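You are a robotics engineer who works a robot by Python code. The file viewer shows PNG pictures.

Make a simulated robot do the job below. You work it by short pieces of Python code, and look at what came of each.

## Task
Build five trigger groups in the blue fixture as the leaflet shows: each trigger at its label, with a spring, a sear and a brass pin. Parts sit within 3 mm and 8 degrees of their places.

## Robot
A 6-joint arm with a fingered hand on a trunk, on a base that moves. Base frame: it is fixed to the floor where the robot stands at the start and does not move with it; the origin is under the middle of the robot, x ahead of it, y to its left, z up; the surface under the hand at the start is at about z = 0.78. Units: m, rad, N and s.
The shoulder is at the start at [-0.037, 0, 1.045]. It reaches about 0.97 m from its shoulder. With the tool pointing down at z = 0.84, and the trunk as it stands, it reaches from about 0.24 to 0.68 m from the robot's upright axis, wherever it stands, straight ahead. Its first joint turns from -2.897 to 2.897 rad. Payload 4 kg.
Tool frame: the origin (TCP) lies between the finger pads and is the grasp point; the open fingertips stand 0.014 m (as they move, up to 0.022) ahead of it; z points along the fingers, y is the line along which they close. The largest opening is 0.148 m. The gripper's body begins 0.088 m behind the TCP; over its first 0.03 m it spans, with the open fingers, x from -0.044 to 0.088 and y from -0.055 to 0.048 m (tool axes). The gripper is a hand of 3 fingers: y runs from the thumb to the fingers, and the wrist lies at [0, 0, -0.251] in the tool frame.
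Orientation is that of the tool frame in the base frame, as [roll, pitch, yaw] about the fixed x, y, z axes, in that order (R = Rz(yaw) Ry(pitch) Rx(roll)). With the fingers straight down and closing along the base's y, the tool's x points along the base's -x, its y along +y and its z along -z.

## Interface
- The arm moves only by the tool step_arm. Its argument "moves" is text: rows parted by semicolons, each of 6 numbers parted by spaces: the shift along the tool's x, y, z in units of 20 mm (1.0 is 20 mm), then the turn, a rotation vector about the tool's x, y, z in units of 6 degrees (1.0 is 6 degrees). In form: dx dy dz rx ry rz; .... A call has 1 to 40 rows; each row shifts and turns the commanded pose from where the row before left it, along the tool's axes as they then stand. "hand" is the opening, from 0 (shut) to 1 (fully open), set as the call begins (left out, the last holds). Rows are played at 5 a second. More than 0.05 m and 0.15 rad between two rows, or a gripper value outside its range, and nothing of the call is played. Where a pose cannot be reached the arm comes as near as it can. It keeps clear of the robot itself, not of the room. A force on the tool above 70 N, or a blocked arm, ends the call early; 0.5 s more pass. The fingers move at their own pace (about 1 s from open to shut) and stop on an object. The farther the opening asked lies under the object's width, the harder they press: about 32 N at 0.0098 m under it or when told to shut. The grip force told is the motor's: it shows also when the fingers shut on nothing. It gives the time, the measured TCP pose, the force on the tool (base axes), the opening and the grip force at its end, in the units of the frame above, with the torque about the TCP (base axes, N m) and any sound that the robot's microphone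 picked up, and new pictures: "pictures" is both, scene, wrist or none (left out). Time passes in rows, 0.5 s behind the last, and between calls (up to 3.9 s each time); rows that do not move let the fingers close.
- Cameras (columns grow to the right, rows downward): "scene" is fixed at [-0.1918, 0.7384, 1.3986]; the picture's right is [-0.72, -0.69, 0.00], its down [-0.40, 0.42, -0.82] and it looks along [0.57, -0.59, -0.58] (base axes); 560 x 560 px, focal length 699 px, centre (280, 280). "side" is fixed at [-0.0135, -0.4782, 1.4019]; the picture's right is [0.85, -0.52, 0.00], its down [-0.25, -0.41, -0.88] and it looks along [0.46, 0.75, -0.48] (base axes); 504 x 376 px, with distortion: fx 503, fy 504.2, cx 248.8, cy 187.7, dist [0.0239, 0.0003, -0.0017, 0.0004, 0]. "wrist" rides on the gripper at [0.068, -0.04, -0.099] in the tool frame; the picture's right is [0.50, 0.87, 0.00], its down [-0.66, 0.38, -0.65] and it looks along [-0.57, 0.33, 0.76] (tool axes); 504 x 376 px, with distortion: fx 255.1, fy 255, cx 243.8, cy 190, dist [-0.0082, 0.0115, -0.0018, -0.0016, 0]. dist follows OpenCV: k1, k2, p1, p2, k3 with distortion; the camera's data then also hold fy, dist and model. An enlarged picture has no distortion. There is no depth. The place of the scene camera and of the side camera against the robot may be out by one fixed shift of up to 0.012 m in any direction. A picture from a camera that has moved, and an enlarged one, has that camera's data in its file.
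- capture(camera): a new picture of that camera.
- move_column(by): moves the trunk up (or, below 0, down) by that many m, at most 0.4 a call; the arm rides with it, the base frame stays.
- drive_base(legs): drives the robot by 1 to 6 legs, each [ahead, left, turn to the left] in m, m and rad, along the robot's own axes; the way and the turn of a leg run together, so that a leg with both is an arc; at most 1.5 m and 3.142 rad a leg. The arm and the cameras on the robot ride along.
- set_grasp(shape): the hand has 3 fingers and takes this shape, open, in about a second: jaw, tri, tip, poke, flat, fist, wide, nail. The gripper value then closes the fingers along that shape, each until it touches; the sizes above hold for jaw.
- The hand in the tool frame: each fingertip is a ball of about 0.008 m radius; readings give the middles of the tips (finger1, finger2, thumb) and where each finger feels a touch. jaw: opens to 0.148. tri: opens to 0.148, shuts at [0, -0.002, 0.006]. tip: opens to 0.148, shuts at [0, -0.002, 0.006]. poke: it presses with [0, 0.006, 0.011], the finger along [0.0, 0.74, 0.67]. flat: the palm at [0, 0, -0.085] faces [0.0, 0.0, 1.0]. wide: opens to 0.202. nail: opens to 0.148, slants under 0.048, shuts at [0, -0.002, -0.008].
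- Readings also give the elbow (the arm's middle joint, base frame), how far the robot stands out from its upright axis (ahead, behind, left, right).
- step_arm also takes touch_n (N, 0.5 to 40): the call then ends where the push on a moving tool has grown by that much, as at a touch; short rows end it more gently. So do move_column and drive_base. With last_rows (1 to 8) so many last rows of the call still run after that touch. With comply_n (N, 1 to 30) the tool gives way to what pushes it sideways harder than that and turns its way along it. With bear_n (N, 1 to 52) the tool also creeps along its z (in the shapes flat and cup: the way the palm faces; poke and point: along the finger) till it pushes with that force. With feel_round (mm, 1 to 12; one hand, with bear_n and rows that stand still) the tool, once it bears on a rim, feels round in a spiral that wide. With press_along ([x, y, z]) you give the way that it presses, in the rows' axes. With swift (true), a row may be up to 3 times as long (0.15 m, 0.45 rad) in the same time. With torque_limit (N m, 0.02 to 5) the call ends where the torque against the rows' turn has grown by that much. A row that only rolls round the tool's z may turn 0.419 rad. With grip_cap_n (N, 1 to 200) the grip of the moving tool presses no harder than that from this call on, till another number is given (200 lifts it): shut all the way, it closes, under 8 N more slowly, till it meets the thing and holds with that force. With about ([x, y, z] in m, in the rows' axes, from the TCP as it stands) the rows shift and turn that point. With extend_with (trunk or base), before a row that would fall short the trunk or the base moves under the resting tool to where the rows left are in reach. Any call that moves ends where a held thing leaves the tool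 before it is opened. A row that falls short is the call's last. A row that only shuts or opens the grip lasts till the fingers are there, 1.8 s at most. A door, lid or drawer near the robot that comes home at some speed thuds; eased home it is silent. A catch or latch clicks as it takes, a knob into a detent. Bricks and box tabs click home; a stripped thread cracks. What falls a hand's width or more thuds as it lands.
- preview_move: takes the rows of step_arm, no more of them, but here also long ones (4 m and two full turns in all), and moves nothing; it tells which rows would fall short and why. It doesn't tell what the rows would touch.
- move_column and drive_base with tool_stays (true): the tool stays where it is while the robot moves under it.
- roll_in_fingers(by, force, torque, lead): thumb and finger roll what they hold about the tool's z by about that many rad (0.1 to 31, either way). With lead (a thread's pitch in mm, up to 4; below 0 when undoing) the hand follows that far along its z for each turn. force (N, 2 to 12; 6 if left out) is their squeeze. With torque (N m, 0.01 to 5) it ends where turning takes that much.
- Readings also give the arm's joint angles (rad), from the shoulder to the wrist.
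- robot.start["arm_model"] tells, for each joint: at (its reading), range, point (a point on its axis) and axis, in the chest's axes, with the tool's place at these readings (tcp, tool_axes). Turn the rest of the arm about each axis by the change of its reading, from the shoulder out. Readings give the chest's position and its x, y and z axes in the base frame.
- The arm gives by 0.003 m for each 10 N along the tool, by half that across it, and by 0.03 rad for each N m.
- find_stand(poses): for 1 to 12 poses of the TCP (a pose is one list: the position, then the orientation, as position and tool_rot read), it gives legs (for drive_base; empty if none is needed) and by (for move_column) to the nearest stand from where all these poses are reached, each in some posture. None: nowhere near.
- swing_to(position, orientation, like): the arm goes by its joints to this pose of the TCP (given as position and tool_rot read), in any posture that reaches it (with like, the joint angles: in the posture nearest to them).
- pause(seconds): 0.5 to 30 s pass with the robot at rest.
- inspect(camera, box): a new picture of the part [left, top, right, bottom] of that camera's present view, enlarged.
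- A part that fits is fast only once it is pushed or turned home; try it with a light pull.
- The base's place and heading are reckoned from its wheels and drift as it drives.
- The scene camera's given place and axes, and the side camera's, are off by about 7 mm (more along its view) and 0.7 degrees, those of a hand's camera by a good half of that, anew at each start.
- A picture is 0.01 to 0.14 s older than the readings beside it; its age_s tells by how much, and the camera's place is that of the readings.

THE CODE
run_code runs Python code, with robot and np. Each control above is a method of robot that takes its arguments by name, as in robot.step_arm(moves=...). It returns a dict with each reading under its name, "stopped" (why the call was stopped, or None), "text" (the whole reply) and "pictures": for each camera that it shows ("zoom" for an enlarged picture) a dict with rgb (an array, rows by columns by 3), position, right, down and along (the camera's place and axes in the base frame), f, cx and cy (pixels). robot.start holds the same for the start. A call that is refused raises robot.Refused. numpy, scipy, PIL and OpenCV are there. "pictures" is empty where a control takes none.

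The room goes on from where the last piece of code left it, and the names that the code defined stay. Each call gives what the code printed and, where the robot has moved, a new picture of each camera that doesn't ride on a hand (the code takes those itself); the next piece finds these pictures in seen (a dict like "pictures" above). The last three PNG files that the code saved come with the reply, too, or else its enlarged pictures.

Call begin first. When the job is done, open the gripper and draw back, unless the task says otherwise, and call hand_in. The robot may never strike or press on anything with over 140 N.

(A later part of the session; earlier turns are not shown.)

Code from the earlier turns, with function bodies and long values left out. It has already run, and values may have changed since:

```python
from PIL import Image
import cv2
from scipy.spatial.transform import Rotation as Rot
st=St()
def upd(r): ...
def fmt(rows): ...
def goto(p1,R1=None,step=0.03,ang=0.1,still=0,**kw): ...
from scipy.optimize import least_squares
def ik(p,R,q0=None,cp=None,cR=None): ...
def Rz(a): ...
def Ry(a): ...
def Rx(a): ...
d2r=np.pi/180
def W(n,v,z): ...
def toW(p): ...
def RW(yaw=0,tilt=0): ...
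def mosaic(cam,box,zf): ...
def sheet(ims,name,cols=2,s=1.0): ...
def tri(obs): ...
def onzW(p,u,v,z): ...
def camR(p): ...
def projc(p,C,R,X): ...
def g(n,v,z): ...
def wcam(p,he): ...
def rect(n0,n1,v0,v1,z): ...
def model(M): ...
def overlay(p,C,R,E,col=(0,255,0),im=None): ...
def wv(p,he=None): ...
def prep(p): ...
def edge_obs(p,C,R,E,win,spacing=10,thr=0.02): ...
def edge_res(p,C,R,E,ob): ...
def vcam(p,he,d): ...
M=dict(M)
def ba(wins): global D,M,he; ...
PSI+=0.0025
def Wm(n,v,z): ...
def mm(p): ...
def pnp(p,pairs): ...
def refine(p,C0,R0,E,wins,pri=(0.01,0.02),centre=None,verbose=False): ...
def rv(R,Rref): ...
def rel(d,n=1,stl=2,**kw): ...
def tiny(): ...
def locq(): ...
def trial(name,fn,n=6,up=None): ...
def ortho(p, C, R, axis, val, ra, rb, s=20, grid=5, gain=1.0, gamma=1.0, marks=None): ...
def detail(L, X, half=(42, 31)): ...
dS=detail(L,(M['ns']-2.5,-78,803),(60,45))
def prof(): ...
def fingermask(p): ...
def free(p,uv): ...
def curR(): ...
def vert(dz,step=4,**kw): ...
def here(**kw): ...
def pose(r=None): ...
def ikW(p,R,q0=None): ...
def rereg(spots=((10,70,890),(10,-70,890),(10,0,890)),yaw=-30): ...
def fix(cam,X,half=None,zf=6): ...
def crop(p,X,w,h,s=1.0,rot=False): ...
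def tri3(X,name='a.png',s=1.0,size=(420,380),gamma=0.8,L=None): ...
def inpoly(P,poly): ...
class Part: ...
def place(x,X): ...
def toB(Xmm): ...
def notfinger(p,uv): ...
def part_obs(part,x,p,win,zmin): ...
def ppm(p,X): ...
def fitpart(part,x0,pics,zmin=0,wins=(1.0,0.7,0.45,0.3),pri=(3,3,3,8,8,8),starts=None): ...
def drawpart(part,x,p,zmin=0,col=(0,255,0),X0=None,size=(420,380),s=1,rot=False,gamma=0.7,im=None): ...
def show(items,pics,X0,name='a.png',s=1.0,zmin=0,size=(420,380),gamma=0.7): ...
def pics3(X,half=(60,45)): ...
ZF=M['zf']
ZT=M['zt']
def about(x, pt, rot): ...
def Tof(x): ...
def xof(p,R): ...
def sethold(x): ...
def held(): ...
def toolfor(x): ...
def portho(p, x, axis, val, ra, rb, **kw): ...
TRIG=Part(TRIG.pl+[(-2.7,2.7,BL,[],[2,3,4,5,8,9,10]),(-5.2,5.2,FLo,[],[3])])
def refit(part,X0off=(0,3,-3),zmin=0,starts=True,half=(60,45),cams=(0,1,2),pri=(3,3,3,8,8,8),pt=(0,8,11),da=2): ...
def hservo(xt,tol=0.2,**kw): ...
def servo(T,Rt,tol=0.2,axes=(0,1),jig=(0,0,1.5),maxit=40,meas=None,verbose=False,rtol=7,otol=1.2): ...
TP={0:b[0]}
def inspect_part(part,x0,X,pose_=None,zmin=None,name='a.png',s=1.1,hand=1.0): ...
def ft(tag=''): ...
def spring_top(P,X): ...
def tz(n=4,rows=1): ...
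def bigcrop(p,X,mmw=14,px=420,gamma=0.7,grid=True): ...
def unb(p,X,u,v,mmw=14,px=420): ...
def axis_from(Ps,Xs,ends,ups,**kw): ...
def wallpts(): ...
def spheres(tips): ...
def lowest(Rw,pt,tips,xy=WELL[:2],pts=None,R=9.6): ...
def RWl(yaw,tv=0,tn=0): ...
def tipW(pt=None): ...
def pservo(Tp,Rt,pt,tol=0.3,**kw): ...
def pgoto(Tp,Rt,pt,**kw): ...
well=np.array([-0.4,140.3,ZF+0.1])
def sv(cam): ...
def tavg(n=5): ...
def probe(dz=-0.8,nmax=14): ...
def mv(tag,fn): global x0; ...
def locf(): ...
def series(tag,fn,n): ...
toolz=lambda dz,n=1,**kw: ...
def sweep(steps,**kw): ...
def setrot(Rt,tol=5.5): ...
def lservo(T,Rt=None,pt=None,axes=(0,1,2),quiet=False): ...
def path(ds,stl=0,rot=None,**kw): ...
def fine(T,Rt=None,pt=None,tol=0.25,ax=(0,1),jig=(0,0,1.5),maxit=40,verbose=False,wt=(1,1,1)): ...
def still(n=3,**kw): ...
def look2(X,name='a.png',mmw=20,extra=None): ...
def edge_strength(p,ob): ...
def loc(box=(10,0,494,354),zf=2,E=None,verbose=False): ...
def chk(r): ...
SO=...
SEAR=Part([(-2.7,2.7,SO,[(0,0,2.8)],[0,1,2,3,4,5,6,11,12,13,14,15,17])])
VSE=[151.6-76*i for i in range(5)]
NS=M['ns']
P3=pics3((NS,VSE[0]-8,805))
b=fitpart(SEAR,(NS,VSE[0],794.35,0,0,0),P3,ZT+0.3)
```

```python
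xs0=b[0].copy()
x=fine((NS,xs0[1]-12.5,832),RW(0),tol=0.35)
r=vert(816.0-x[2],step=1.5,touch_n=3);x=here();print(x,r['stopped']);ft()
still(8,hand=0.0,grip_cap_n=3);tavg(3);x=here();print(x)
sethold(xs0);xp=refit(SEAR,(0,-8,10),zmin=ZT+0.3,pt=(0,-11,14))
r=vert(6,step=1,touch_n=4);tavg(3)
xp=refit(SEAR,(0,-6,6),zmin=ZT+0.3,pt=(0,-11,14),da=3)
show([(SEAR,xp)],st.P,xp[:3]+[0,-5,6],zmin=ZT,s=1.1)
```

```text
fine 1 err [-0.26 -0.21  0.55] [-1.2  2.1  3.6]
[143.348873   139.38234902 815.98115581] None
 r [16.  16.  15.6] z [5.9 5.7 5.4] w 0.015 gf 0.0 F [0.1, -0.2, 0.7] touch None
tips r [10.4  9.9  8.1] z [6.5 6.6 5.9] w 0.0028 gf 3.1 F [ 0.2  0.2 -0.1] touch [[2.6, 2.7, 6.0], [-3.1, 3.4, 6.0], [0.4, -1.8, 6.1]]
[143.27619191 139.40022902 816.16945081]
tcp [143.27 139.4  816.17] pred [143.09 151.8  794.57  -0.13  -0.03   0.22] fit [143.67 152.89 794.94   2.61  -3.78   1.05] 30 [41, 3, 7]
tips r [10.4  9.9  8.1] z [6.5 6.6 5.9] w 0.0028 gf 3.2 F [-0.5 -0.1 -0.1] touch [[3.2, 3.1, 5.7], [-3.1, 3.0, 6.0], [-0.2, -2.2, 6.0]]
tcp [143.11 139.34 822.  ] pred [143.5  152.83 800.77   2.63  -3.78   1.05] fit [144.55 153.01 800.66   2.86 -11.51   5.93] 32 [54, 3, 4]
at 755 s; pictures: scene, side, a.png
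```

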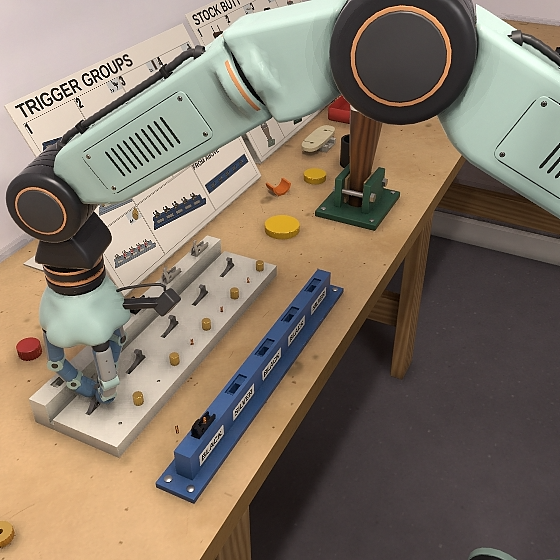

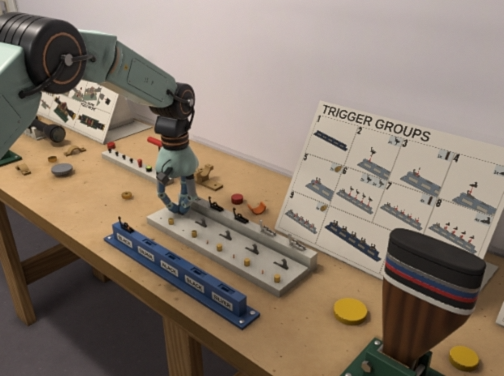

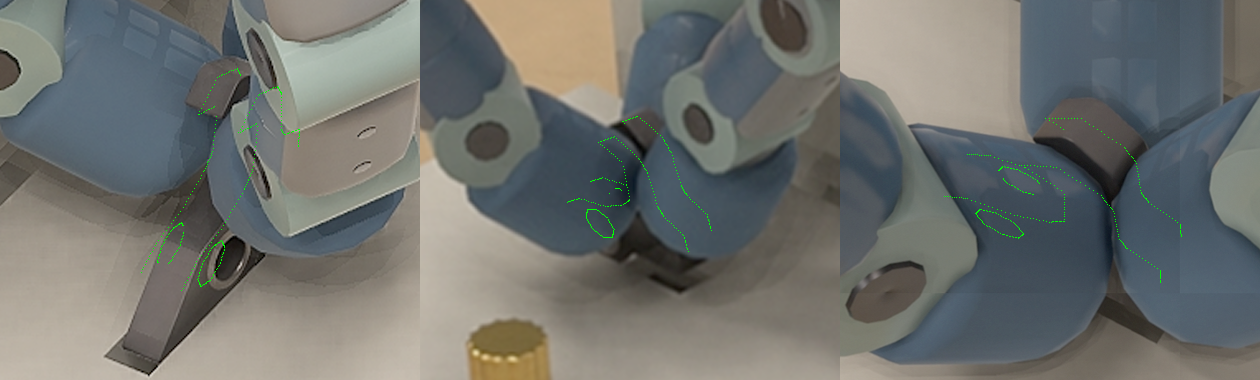

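```python
x=here();sethold(np.r_[xs0[:3]+(x-[143.27,139.4,816.17]),0,0,0])
chk(vert(30,step=2,touch_n=4));ft()
def pitch_to(az,deg): return Rot.from_rotvec(np.array([np.sin(az*d2r),-np.cos(az*d2r),0])*deg*d2r).as_matrix()
def Rshow(yaw,az,deg): return Rz(PSI)@pitch_to(az,deg)@RWl(yaw)
Rt=Rshow(-55,125,30);print(ikW(Wm(60,130,880),Rt))
chk(goto(Wm(60,130,880),Rt,ang=0.06,step=0.01));ft();x=here();print(x,st.L['info']['n'])
xp=held();P3=pics3(xp[:3]);st.shots=[(st.L,P3)]
Image.fromarray(portho(P3[0],xp,'n',-2.7,(-24,20),(-12,24),s=20,gamma=0.7,marks=[(SO[i],SO[(i+1)%len(SO)]) for i in range(len(SO))])).save('a.png')
```

```text
r [10.4  9.9  8.1] z [6.5 6.6 5.9] w 0.0028 gf 3.0 F [0.3, -0.8, -0.3] touch [[2.7, 2.7, 5.8], [-3.1, 2.7, 5.4], [0.7, -2.0, 5.4]]
(array([-0.04483674,  0.64885633,  0.        ,  1.36509115,  0.45409114,  1.27015286, -0.7579336 ]), np.float64(3.816195492590329e-15))
 r [10.4  9.9  8.1] z [6.5 6.6 5.9] w 0.003 gf 2.9 F [-0.2, -0.4, 0.4] touch [[3.0, 3.8, 5.7], [-3.3, 2.7, 6.5], [0.0, -1.9, 5.9]]
[ 60.16006913 128.95700775 879.86781525] 133
at 763 s; pictures: scene, side, a.png
```

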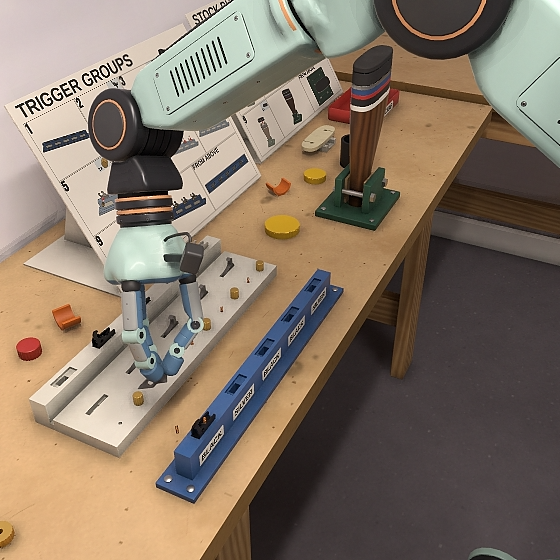

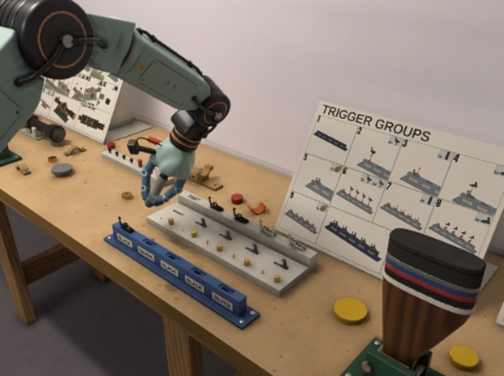

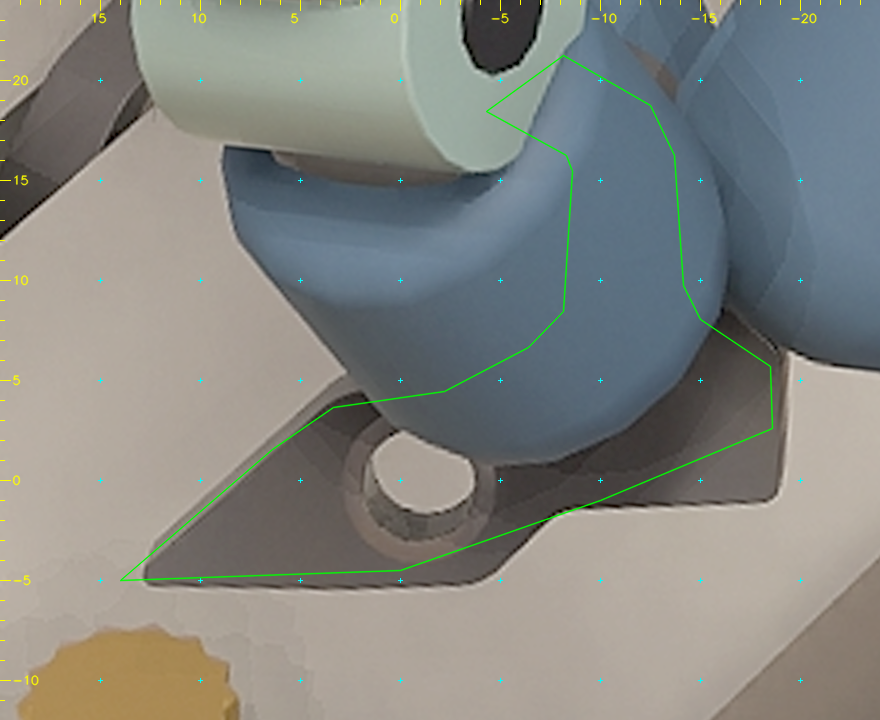

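```python
SO=[(-4.3,19.45),(-8.15,22.25),(-12.5,19.75),(-13.7,17.25),(-14.15,10.75),(-15,9.05),(-18.5,6.7),(-18.2,-0.15),(-17.65,-0.8),(-7.55,-1.15),(-6.65,-1.55),(-3.85,-4.35),(-2.75,-4.95),(4.95,-5.15),(13.75,-4.75),(13.55,-3.55),(6.4,2.55),(3.35,4.65),(-2.2,5.45),(-6.4,7.65),(-8.15,9.45),(-8.6,16.45),(-8.3,17.25)]
SEAR=Part([(-2.7,2.7,SO,[(0,0,3.7)],[0,1,2,3,4,5,6,8,10,12,13,14,15,16,17,18,19,20,22])])
xq=xp.copy();xq[:3]=place(xp,np.array([0,-0.95,-0.35]));sethold(xq)
Rt=Rshow(-55,125,62);print(ikW(Wm(20,150,900),Rt))
chk(goto(Wm(20,150,900),Rt,ang=0.06,step=0.01));ft();x=here();print(x,st.L['info']['n'])
xp=held();p=fix('scene',xp[:3]);Image.fromarray(bigcrop(p,place(xp,np.array([0,-3,0])),42,px=700,grid=False,gamma=0.6)).save('a.png')
Image.fromarray(portho(p,xp,'z',-1.0,(-22,16),(-7,7),s=20,gamma=0.6)).save('b.png')
```

```text
(array([ 0.05321659,  0.81009946,  0.        ,  1.29939439,  0.7924093 ,  1.66610101, -0.92910331]), np.float64(4.257653238647129e-12))
 r [10.   9.7  8.9] z [6.2 6.  5.3] w 0.003 gf 3.4 F [-1.0, 0.4, 0.2] touch [[2.7, 3.5, 6.6], [-2.6, 4.5, 6.1], [-1.2, -2.4, 5.7]]
weak loc {'n': 25, 'med': 0.10172250672793784, 'inl': 1.0, 'x': array([-0.09, -0.26, -0.08, -0.06, -0.02, -0.06]), 'sd': array([0.36, 0.59, 0.85, 1.96, 1.94, 1.87]), 'score': 4.836855160675513}
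[ 19.8279518  150.78954166 899.47474523] 25
at 765 s; pictures: scene, side, a.png, b.png
```

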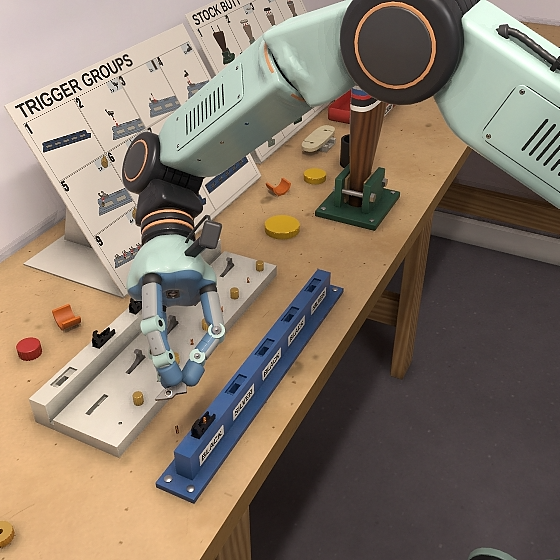

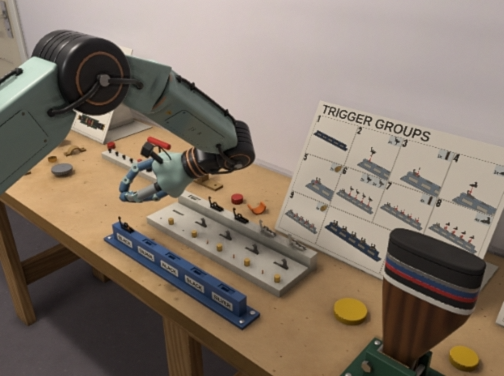

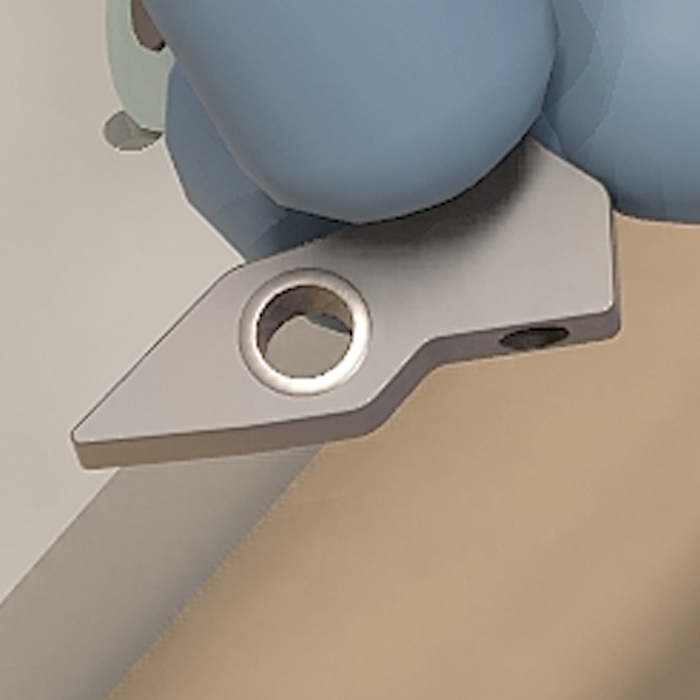

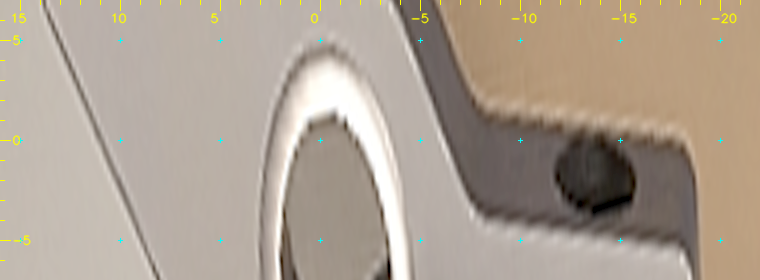

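```python
def finger_spheres():
    S=[]
    for t in np.array(st.r['fingertips'])*1e3:
        r=np.hypot(t[0],t[1]);u=np.array([t[0],t[1],0])/r;Z=np.array([0,0,1.])
        if t[2]>-2: ch=[((r+2.5)*u+7.2*Z,9.6),((r+10)*u-5*Z,10.5),((r+12.6)*u-11.3*Z,10),((0.6*r+33.3)*u-40*Z,11.5),(36*u-95*Z,12)]
        else: ch=[((r+2.5)*u-5.5*Z,10),((r+15)*u-9*Z,10.5),((r+22)*u-14*Z,10),((0.6*r+39)*u-45*Z,11.5),(36*u-95*Z,12)]
        for (a,ra),(b_,rb) in zip(ch[:-1],ch[1:]):
            for s in np.linspace(0,1,int(np.linalg.norm(b_-a)/3)+2): S.append(np.r_[mm(st.L['vp']+st.L['vR']@((a*(1-s)+b_*s)*1e-3)),ra*(1-s)+rb*s])
    return np.array(S)
_pics3=pics3
def pics3(X,half=(60,45)):
    P=_pics3(X,half);S=finger_spheres()
    for p in P: p['S']=S
    return P
def unhidden(p,Xw):
    if 'S' not in p: return np.ones(len(Xw),bool)
    d=mm(p['C'])-Xw;d/=np.linalg.norm(d,axis=1)[:,None];V=p['S'][None,:,:3]-Xw[:,None]
    t=np.maximum((V*d[:,None]).sum(2),0);D2=((V-t[...,None]*d[:,None])**2).sum(2)
    return ~(D2<(p['S'][None,:,3]-0.6)**2).any(1)
def part_obs(part,x,p,win,zmin):
    E=toB(place(x,part.E));q=dict(p,mask=np.ones(p['rgb'].shape[:2],np.uint8));prep(p);q['g']=p['g']
    ob=edge_obs(q,p['C'],p['R'],E,win,spacing=4,thr=0.025)
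    e=part.E[ob[:,0].astype(int)];X=e[:,0]+ob[:,1:2]*(e[:,1]-e[:,0])
    Cl=(mm(p['C'])-x[:3])@Rot.from_rotvec(np.asarray(x[3:])*d2r).as_matrix()
    Xw=place(x,X);ok=part.visible(X,Cl)&(Xw[:,2]>zmin)&unhidden(p,Xw)
    for pt_,xo in p.get('occ',[]):
        Ro=Rot.from_rotvec(np.asarray(xo[3:])*d2r).as_matrix();ok&=pt_.visible((Xw-xo[:3])@Ro,(mm(p['C'])-xo[:3])@Ro)
    return ob[ok]
def drawpart(part,x,p,zmin=0,col=(0,255,0),X0=None,size=(420,380),s=1,rot=False,gamma=0.7,im=None):
    X0=x[:3] if X0 is None else X0
    if im is None: im=((crop(p,X0,*size,s,rot)/255.)**gamma*255).astype(np.uint8)
    uv0=projc(p,p['C'],p['R'],Wm(*X0))[0]
    t=np.linspace(0,1,10)[None,:,None];X=(part.E[:,0:1]*(1-t)+part.E[:,1:2]*t).reshape(-1,3)
    Cl=(mm(p['C'])-x[:3])@Rot.from_rotvec(np.asarray(x[3:])*d2r).as_matrix()
    Xw=place(x,X);ok=part.visible(X,Cl)&(Xw[:,2]>zmin)&unhidden(p,Xw)
    uv=(projc(p,p['C'],p['R'],toB(Xw[ok]))-uv0)*s
    uv=(np.array(size)/2-1-uv) if rot else (np.array(size)/2+uv)
    for u,v in np.round(uv).astype(int):
        if 0<=u<size[0] and 0<=v<size[1]: im[v,u]=col
    return im
def rebase(P,Lk,Lref):
    A=Lref['vR']@Lk['vR'].T;out=[]
    for p in P:
        q=dict(p);prep(p);q['g']=p['g'];q['C']=Lref['vp']+A@(p['C']-Lk['vp']);q['R']=A@p['R']
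        S=p['S'].copy();S[:,:3]=[mm(Lref['vp']+A@(Wm(*s)-Lk['vp'])) for s in S[:,:3]];q['S']=S;out.append(q)
    return out
def multifit(part,poses,pt,X0off=(0,-3,2),da=3,name='a.png',cams=(0,1,2),s=0.9):
    shots=[]
    for T,R in poses:
        chk(goto(Wm(*T),R,ang=0.06,step=0.01));here();xp=held();shots.append((st.L,pics3(place(xp,np.array(X0off,float)))))
    Ps=[rebase(P,L,st.L) for L,P in shots];allp=[P[i] for P in Ps for i in cams]
    sts=[about(xp,pt,r_)-xp for r_ in [(0,0,0),(da,0,0),(-da,0,0),(0,0,da),(0,0,-da),(0,da,0),(0,-da,0),(0,0,2*da),(0,0,-2*da)]]
    b=fitpart(part,xp,allp,0,starts=sts);sethold(b[0]);print('pred',xp.round(2),'fit',b[0].round(2),round(b[1]),b[2]);st.allp=allp
    ims=[drawpart(part,b[0],p,0,(0,255,0),place(b[0],np.array(X0off,float)),(360,300),{'scene':1.5,'side':2.3,'wrist':0.6}[p['cam']]*s,p['cam']=='wrist') for p in allp]
    sheet(ims,name,len(cams));return b[0]
SPT=(0,-11,15.5)
xp=multifit(SEAR,[((45,130,880),Rshow(-55,125,15)),((45,130,880),Rshow(45,-125,15)),((30,140,880),RW(0))],SPT)
```

```text
pred [ 29.28 150.59 858.64   0.35  -0.09  -0.54] fit [ 30.69 151.33 858.55  -1.41   0.37  -5.11] 408 [78, 4, 79, 156, 86, 103, 133, 38, 114]
at 778 s; pictures: scene, side, a.png
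```

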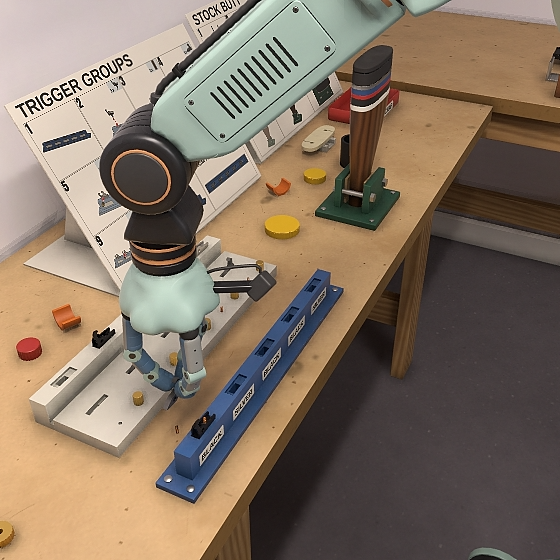

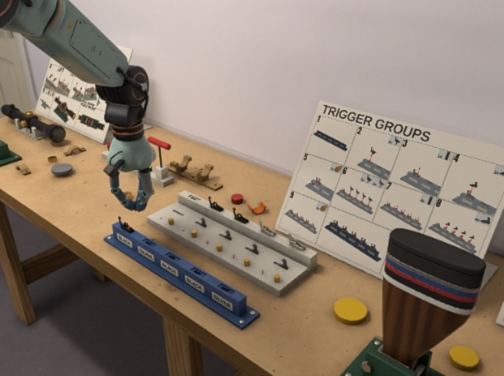

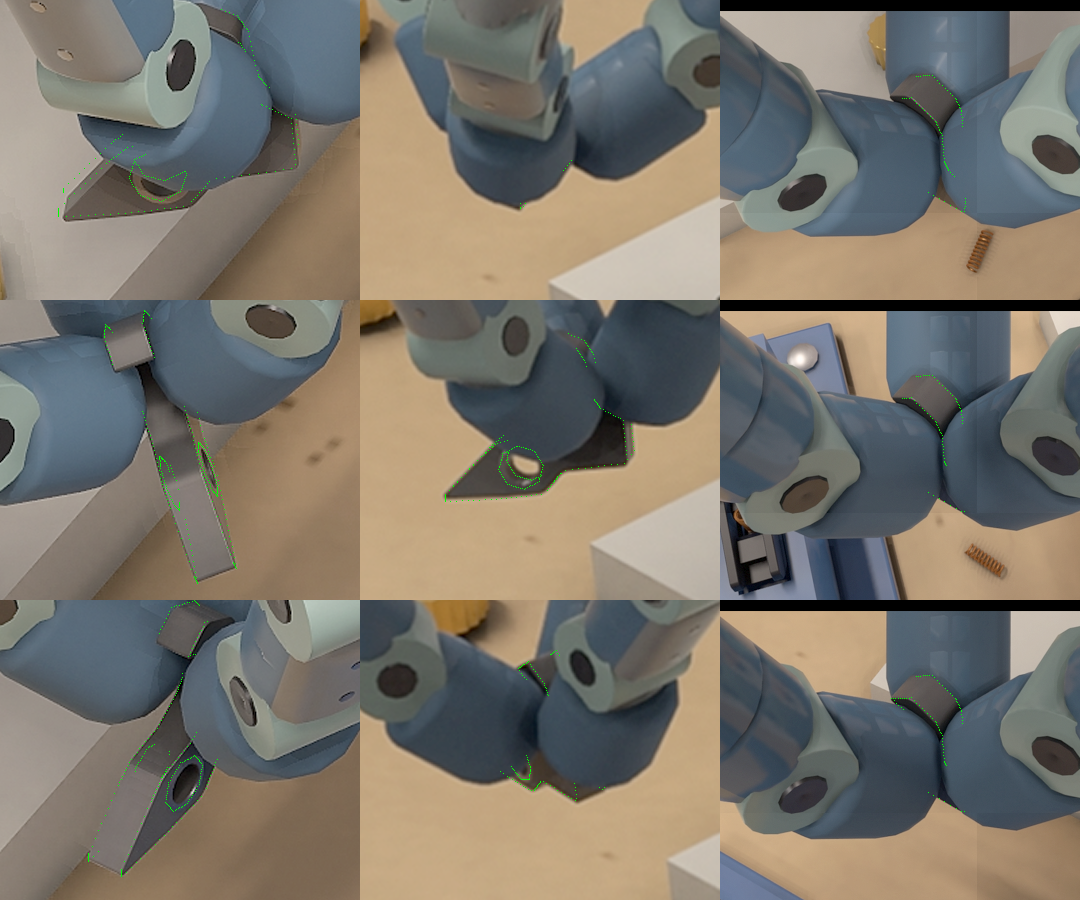

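```python
for k in range(3): print(k,fitpart(SEAR,xp,st.allp[3*k:3*k+3],0)[0].round(2))
Xs=np.array([-0.4,140.5,832]);Ps=[fix('scene',Xs),fix('side',Xs)]
def ring(im,p,Xs,c,r,mmw=14,px=420,col=(0,255,0)):
    t=np.linspace(0,2*np.pi,24,endpoint=False);X=np.c_[r*np.cos(t),r*np.sin(t),0*t]+c
    s=px/mmw/ppm(p,np.array(Xs));uv=(projc(p,p['C'],p['R'],toB(X))-projc(p,p['C'],p['R'],Wm(*Xs))[0])*s+px/2
    for u,v in uv: cv2.circle(im,(int(round(u)),int(round(v))),1,col,-1)
    return im
sheet([ring(bigcrop(p,Xs),p,Xs,Xs,1.6) for p in Ps],'a.png',2)
print(fitpart(TRIG,TP[0],Ps,ZF+0.3))
```

```text
0 [ 31.03 150.82 857.89  -3.55   0.62  -6.41]
1 [ 30.64 151.3  858.7   -1.53   0.72  -5.39]
2 [ 30.79 150.87 858.42  -2.72  -0.04  -5.89]
(array([ -0.41138712, 143.51024785, 822.30614241,  -0.12050567,   0.17191444,   0.00039557]), np.float64(245.9829147503596), [265, 183])
at 778 s; pictures: a.png
```

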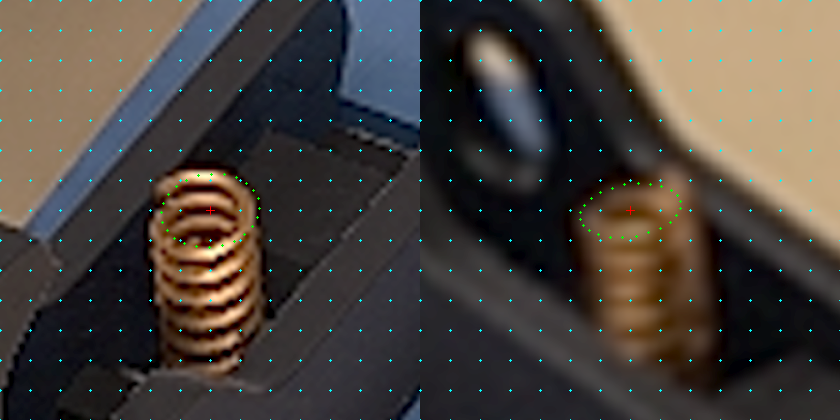

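```python
USE=[0,1,2,3,4,5,6,8,10,12,13,14,15,16,17,18,19,20,22]
def mksear(so,h=2.7,r=3.7): return Part([(-h,h,[tuple(a) for a in so],[(0,0,r)],USE)])
so0=np.array(SO);c,s_=np.cos(2*d2r),np.sin(2*d2r)
so0[7:16]=so0[7:16]@np.array([[c,s_],[-s_,c]])
groups=[(st.allp,xp.copy(),0,3.0),([st.shots[0][1][0]],xq.copy(),0,6.0),([dS,fix('scene',(NS,VSE[3]-5,803)),fix('side',(NS,VSE[3]-5,803))],np.array([NS,-76.3,793.5,0,0,0]),ZT+0.3,0.05),([fix('scene',(NS,VSE[1]-5,803)),fix('side',(NS,VSE[1]-5,803))],np.array([NS,75.7,793.5,0,0,0]),ZT+0.3,0.05)]
so=so0.copy();hh=2.7;rr_=3.7;X=[fitpart(mksear(so),g_[1],g_[0],g_[2],pri=(3,3,3,g_[3],g_[3],g_[3]))[0] for g_ in groups]
for w in (0.7,0.5,0.35,0.3):
    pt_=mksear(so,hh,rr_);OB=[[part_obs(pt_,x_,p,max(2,int(round(w*ppm(p,x_)))),g_[2]) for p in g_[0]] for g_,x_ in zip(groups,X)]
    def f(z):
        q=mksear(z[:46].reshape(-1,2),z[46],z[47]);out=[]
        for k,g_ in enumerate(groups):
            x_=z[48+6*k:54+6*k];E=toB(place(x_,q.E))
            r_=np.concatenate([edge_res(p,p['C'],p['R'],E,ob)/ppm(p,x_) for p,ob in zip(g_[0],OB[k])]);c=w/3.5
            out+=[np.sign(r_)*c*np.sqrt(np.log1p((r_/c)**2))/0.25,(x_[3:]-g_[1][3:])/g_[3],(x_[:3]-g_[1][:3])/2]
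        return np.concatenate(out+[(z[:46]-so0.ravel())/0.6,(z[46:48]-[2.7,3.7])/0.2])
    z=least_squares(f,np.r_[so.ravel(),hh,rr_,np.ravel(X)],max_nfev=10).x;so=z[:46].reshape(-1,2);hh,rr_=z[46:48];X=list(z[48:].reshape(-1,6))
print(so.round(2).tolist(),hh,rr_);print(np.round(X,2))
SEAR=mksear(so,hh,rr_);xp=X[0];sethold(xp)
for k in range(3): print(k,fitpart(SEAR,xp,st.allp[3*k:3*k+3],0)[0].round(2))
tiny()
```

```text
[[-4.07, 19.44], [-8.04, 22.22], [-12.67, 19.51], [-13.6, 17.38], [-13.92, 10.86], [-14.96, 8.78], [-18.47, 6.0], [-18.14, -0.79], [-17.61, -1.39], [-7.5, -1.39], [-6.61, -1.8], [-3.69, -4.47], [-2.57, -5.05], [5.11, -5.02], [14.1, -4.49], [13.52, -3.4], [6.41, 2.54], [3.37, 4.51], [-2.22, 5.44], [-6.38, 7.72], [-8.16, 9.64], [-8.66, 16.45], [-8.34, 17.34]] 2.7310596024820177 3.949912280540019
[[ 30.75 151.3  858.55  -1.56  -0.1   -4.28]
 [ 62.85 145.16 861.53  14.28  29.28 -51.5 ]
 [142.99 -76.37 793.77  -0.     0.    -0.  ]
 [143.3   76.26 793.21   0.     0.    -0.  ]]
0 [ 30.79 150.85 858.1   -4.14   0.62  -5.01]
1 [ 30.76 151.26 858.69  -1.28   0.21  -4.66]
2 [ 30.77 151.19 858.51  -2.08  -0.5   -4.46]
at 778 s; pictures: t.png
```

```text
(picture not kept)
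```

```python
sethold(np.array([30.76,151.25,858.53,-1.8,-0.3,-4.4]))
def hfine(xt,pt=(0,0,0),tol=0.3,**kw):
    T,Rt=toolfor(xt);ptt=(st.hp+st.hR@(np.array(pt,float)*1e-3))*1e3
    return fine(place(np.array(xt,float),np.array(pt,float)),Rt,ptt,tol=tol,**kw)
def hgoto(xt,**kw):
    T,Rt=toolfor(xt);return chk(goto(Wm(*T),Rt,**kw))
TP[0]=np.array([-0.41,143.52,822.4,0,0,0])
hgoto([1.6,153.4,ZF+38,0,0,0],step=0.008,ang=0.04);here();print(held().round(2))
hfine([1.2,153.4,ZF+36,0,0,0],tol=0.5)
r=vert(-16.5,step=1.5,touch_n=3);print(r['stopped']);ft()
xp=refit(SEAR,(0,-3,2),zmin=ZF,pt=SPT,da=1.5,pri=(0.5,0.5,0.5,1.5,1.5,1.5))
show([(SEAR,xp),(TRIG,TP[0])],st.P,xp[:3]+[0,-4,-3],zmin=ZF,s=1.0)
```

```text
[  0.65 152.85 860.79  -0.26  -0.3    0.26]
fine 1 err [-0.22  0.22 -0.33] [-4.6 -3.9  4. ]
None
 r [9.6 9.5 8.4] z [5.7 5.4 6.1] w 0.0023 gf 2.9 F [0.3, -0.5, 0.2] touch [[3.0, 2.8, 6.4], [-2.5, 4.6, 5.5], [0.3, -2.1, 6.1]]
tcp [  1.24 141.08 863.96] pred [  1.64 153.98 842.3   -0.26  -0.23   0.22] fit [  0.75 153.66 842.57  -0.29   1.23   2.22] 188 [142, 34, 110]
at 784 s; pictures: scene, side, a.png
```

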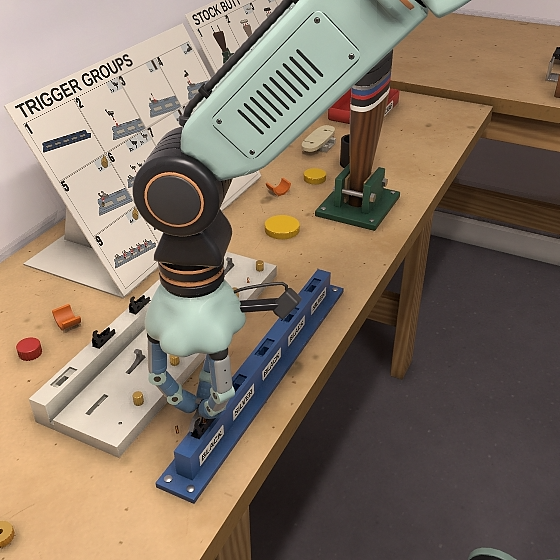

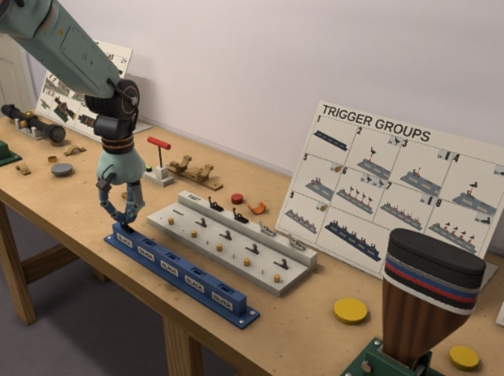

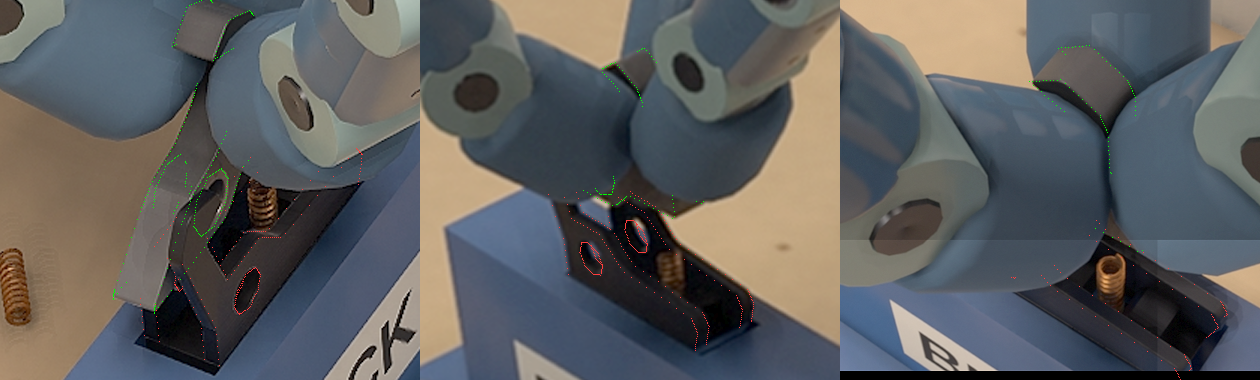

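```python
def srefit(T,**kw):
    x=here();xp=held();P=pics3(place(xp,np.array([0,-3,2.])));st.P=P
    for p in P: p['occ']=[(TRIG,T)]
    sts=[about(xp,SPT,r_)-xp for r_ in [(0,0,0),(1.5,0,0),(-1.5,0,0),(0,0,2),(0,0,-2),(0,1.5,0),(0,-1.5,0)]]
    b=fitpart(SEAR,xp,P,ZF,starts=sts,pri=(0.7,0.7,0.5,2,2,3));sethold(b[0]);xs=b[0]
    print('pred',xp.round(2),'fit',xs.round(2),round(b[1]),b[2],'hole-rel',(xs[:3]-place(T,np.array([0,9.55,6.45]))).round(2),'pocket',place(xs,np.array([0,-13.1,-1.4])).round(2));return xs
xp=srefit(TP[0])
for it in range(3):
    hfine([-0.35,153.45,ZF+19.5,0,0,0],tol=0.25,wt=(1,0.6,1))
    xp=srefit(TP[0])
    if abs(xp[0]+0.35)<0.25 and abs(xp[5])<1.0 and abs(xp[4])<1.2 and abs(xp[3])<1.5: break
show([(SEAR,xp),(TRIG,TP[0])],st.P,xp[:3]+[0,-4,-3],zmin=ZF,s=1.0)
```

```text
pred [  0.73 153.64 842.6   -0.28   1.23   2.23] fit [  0.66 153.84 842.68   0.38   1.25   2.6 ] 182 [127, 35, 109] hole-rel [ 1.07  0.77 13.83] pocket [  1.23 140.77 841.19]
fine 2 err [ 0.07 -0.04  0.2 ] [-1.   3.6  2.4]
pred [ -0.42 153.5  841.72  -0.06   0.2    0.13] fit [ -0.48 153.67 841.87   0.46   0.16   0.44] 190 [125, 30, 109] hole-rel [-0.07  0.6  13.02] pocket [ -0.39 140.58 840.36]
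at 788 s; pictures: scene, side, a.png
```

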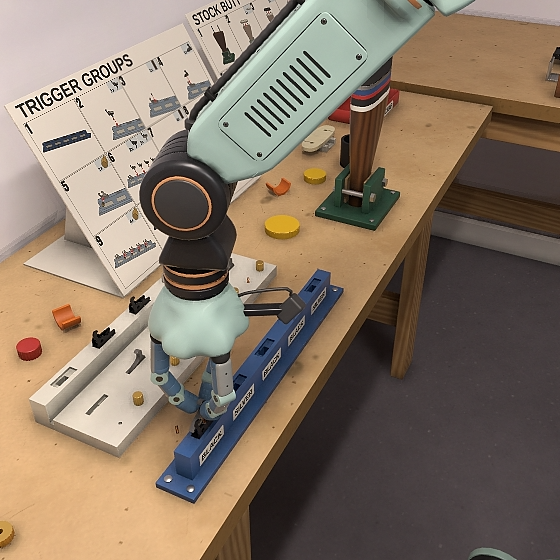

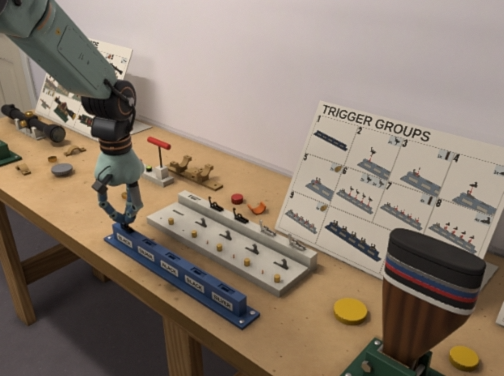

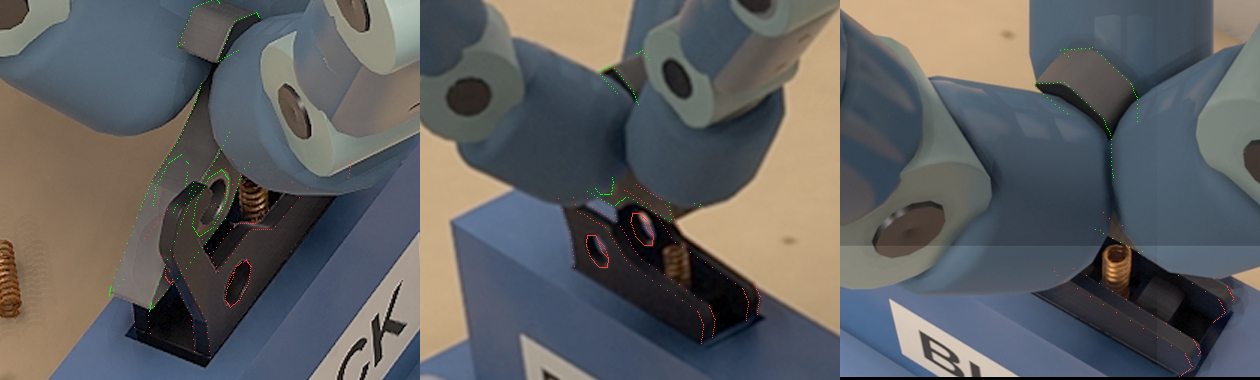

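```python
r=vert(-7,step=0.7,touch_n=2.5);print(r['stopped']);ft()
xp=srefit(TP[0])
show([(SEAR,xp),(TRIG,TP[0])],st.P,xp[:3]+[0,-4,-1],zmin=ZF,s=1.0)
```

```text
None
 r [9.6 9.5 8.4] z [5.7 5.4 6.1] w 0.0023 gf 3.3 F [0.3, 0.1, 0.2] touch [[2.9, 3.3, 5.7], [-2.6, 4.6, 6.2], [-0.1, -2.5, 5.8]]
pred [ -0.45 153.72 834.61   0.45   0.16   0.44] fit [ -0.46 153.7  834.61   0.43   0.27   0.35] 180 [116, 22, 109] hole-rel [-0.05  0.63  5.76] pocket [ -0.39 140.61 833.11]
at 790 s; pictures: scene, side, a.png
```

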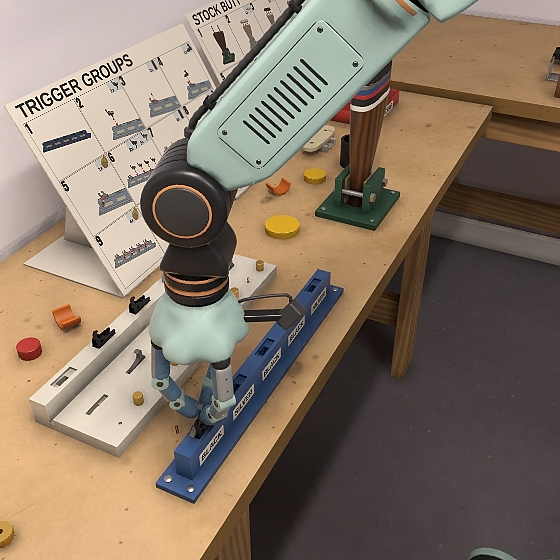

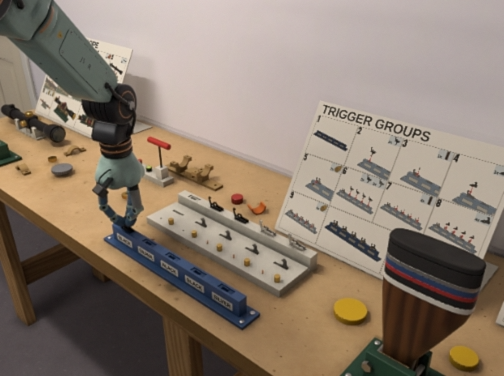

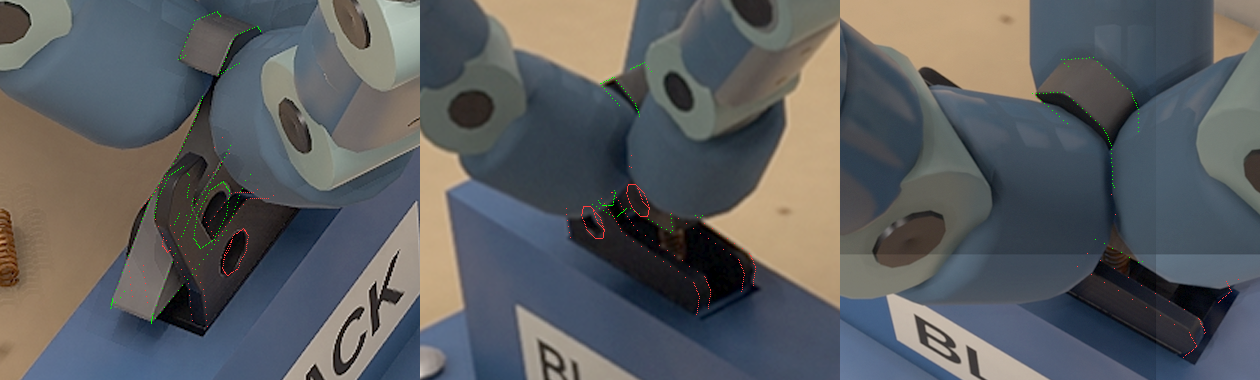

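```python
r=vert(-3,step=0.5,touch_n=2.5);print(r['stopped']);tavg(4)
xp=srefit(TP[0])
show([(SEAR,xp),(TRIG,TP[0])],st.P,xp[:3]+[0,-4,1],zmin=ZF,s=1.0)
```

```text
stopped in row 6: the force on the tool changed by as much as was asked; the commanded pose now lies on the row's line, as far along as the tool got
tips r [8.9 9.5 8.2] z [6.4 5.4 4.8] w 0.0027 gf 2.8 F [-0.2 -0.   1.4] touch [[2.0, 3.0, 6.2], [-2.9, 4.1, 6.1], [-0.1, -2.0, 5.8]]
pred [ -0.4  153.86 833.41   0.41   0.21   0.34] fit [ -0.29 153.81 834.03  -0.2    0.46  -0.02] 175 [110, 19, 102] hole-rel [0.12 0.74 5.18] pocket [ -0.31 140.7  832.67]
at 793 s; pictures: scene, side, a.png
```

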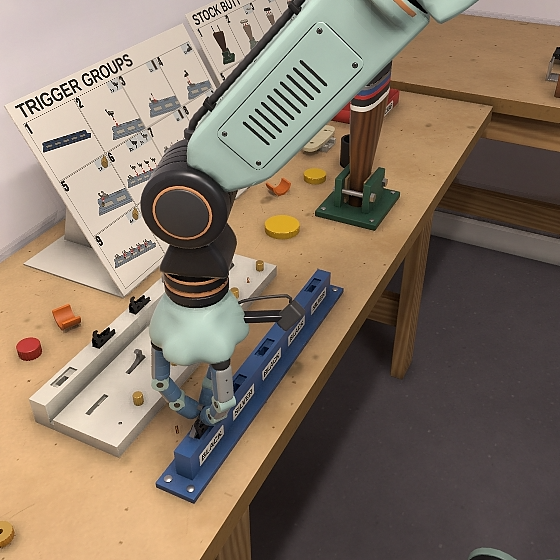

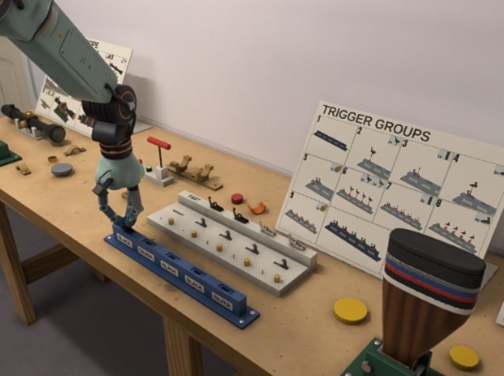

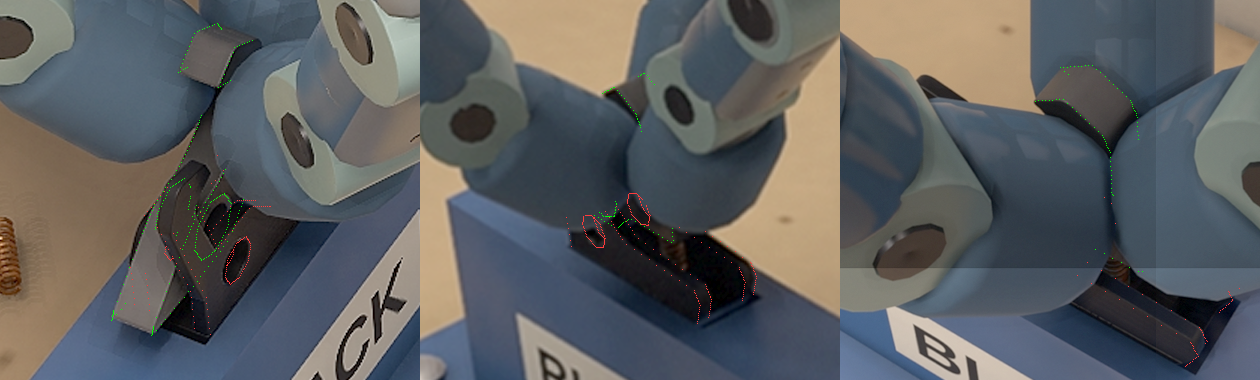

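```python
vert(1.2);path([(0,0,0)],rot=(-26,0,0));xp=srefit(TP[0])
r=vert(-3.5,step=0.5,touch_n=2.5);print(r['stopped']);tavg(3)
xp=srefit(TP[0])
show([(SEAR,xp),(TRIG,TP[0])],st.P,xp[:3]+[0,-4,1],zmin=ZF,s=1.0)
```

```text
pred [  0.05 152.68 834.53  -1.55   0.29  -0.02] fit [ -0.16 152.66 834.45  -1.16   0.4    0.25] 173 [106, 24, 102] hole-rel [ 0.25 -0.41  5.6 ] pocket [ -0.11 139.54 833.31]
stopped in row 7: the force on the tool changed by as much as was asked; the commanded pose now lies on the row's line, as far along as the tool got
tips r [8.9 9.5 8.2] z [6.4 5.4 4.8] w 0.0026 gf 2.9 F [0.8 0.1 0.8] touch [[2.3, 3.2, 6.1], [-2.7, 4.0, 6.3], [-0.4, -1.1, 5.9]]
pred [ -0.41 152.68 834.05  -1.11   0.55   0.19] fit [ -0.27 152.91 833.91  -1.49   0.7    0.9 ] 143 [108, 21, 102] hole-rel [ 0.14 -0.16  5.06] pocket [ -0.08 139.78 832.85]
at 797 s; pictures: scene, side, a.png
```

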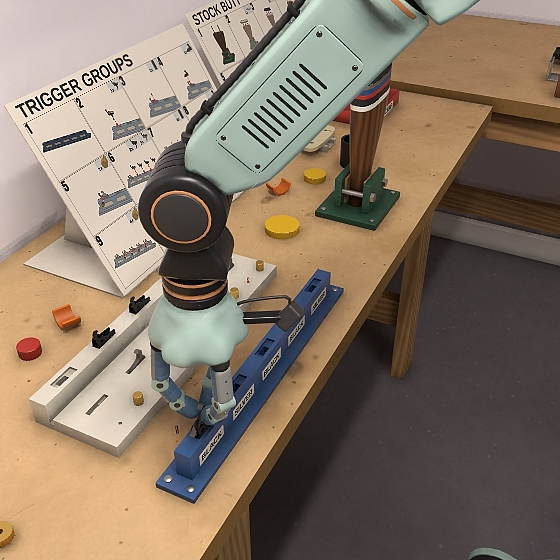

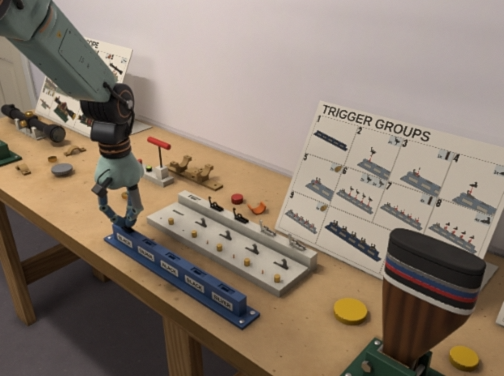

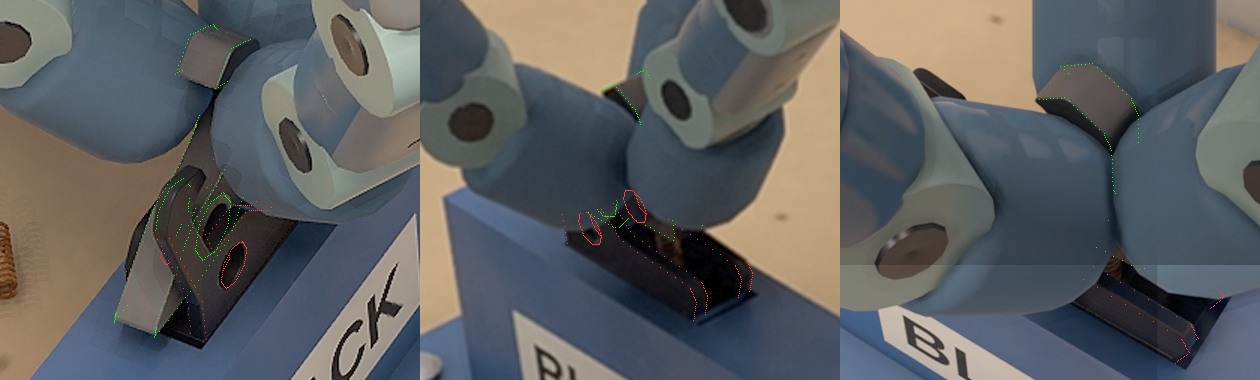

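```python
pu=p;print(pu['cam'],pu['rgb'].shape)
x62=xof(Wm(19.83,150.79,899.47)+Rshow(-55,125,62)@st.hp,Rshow(-55,125,62)@st.hR)
sts=[about(x62,SPT,r_)-x62 for r_ in [(0,0,0),(4,0,0),(-4,0,0),(0,0,4),(0,0,-4),(0,4,0),(0,-4,0)]]
b=fitpart(SEAR,x62,[pu],0,starts=sts,pri=(1,1,1,5,5,5));print(b[0].round(2),x62.round(2),b[1:])
imu=portho(pu,b[0],'z',-1.39,(-20,-5),(-5,5),s=40,gamma=0.6)
vert(7.5,step=1);xp=srefit(TP[0])
Xs=np.array([-0.1,140.4,832.3]);Ps=st.P
sheet([ring(bigcrop(q,Xs),q,Xs,Xs,1.7) for q in Ps]+[imu],'a.png',2)
```

```text
scene (560, 559, 3)
[ 18.34 172.41 889.1   27.79  57.6  -46.66] [ 19.4  173.07 889.17  28.8   59.42 -49.03] (np.float64(136.54879050559725), [184])
pred [ -0.41 152.74 840.26  -1.5    0.7    0.91] fit [ -0.55 153.06 840.13  -0.53   0.74   1.82] 162 [126, 26, 102] hole-rel [-0.14 -0.01 11.28] pocket [ -0.16 139.95 838.85]
at 799 s; pictures: scene, side, a.png
```

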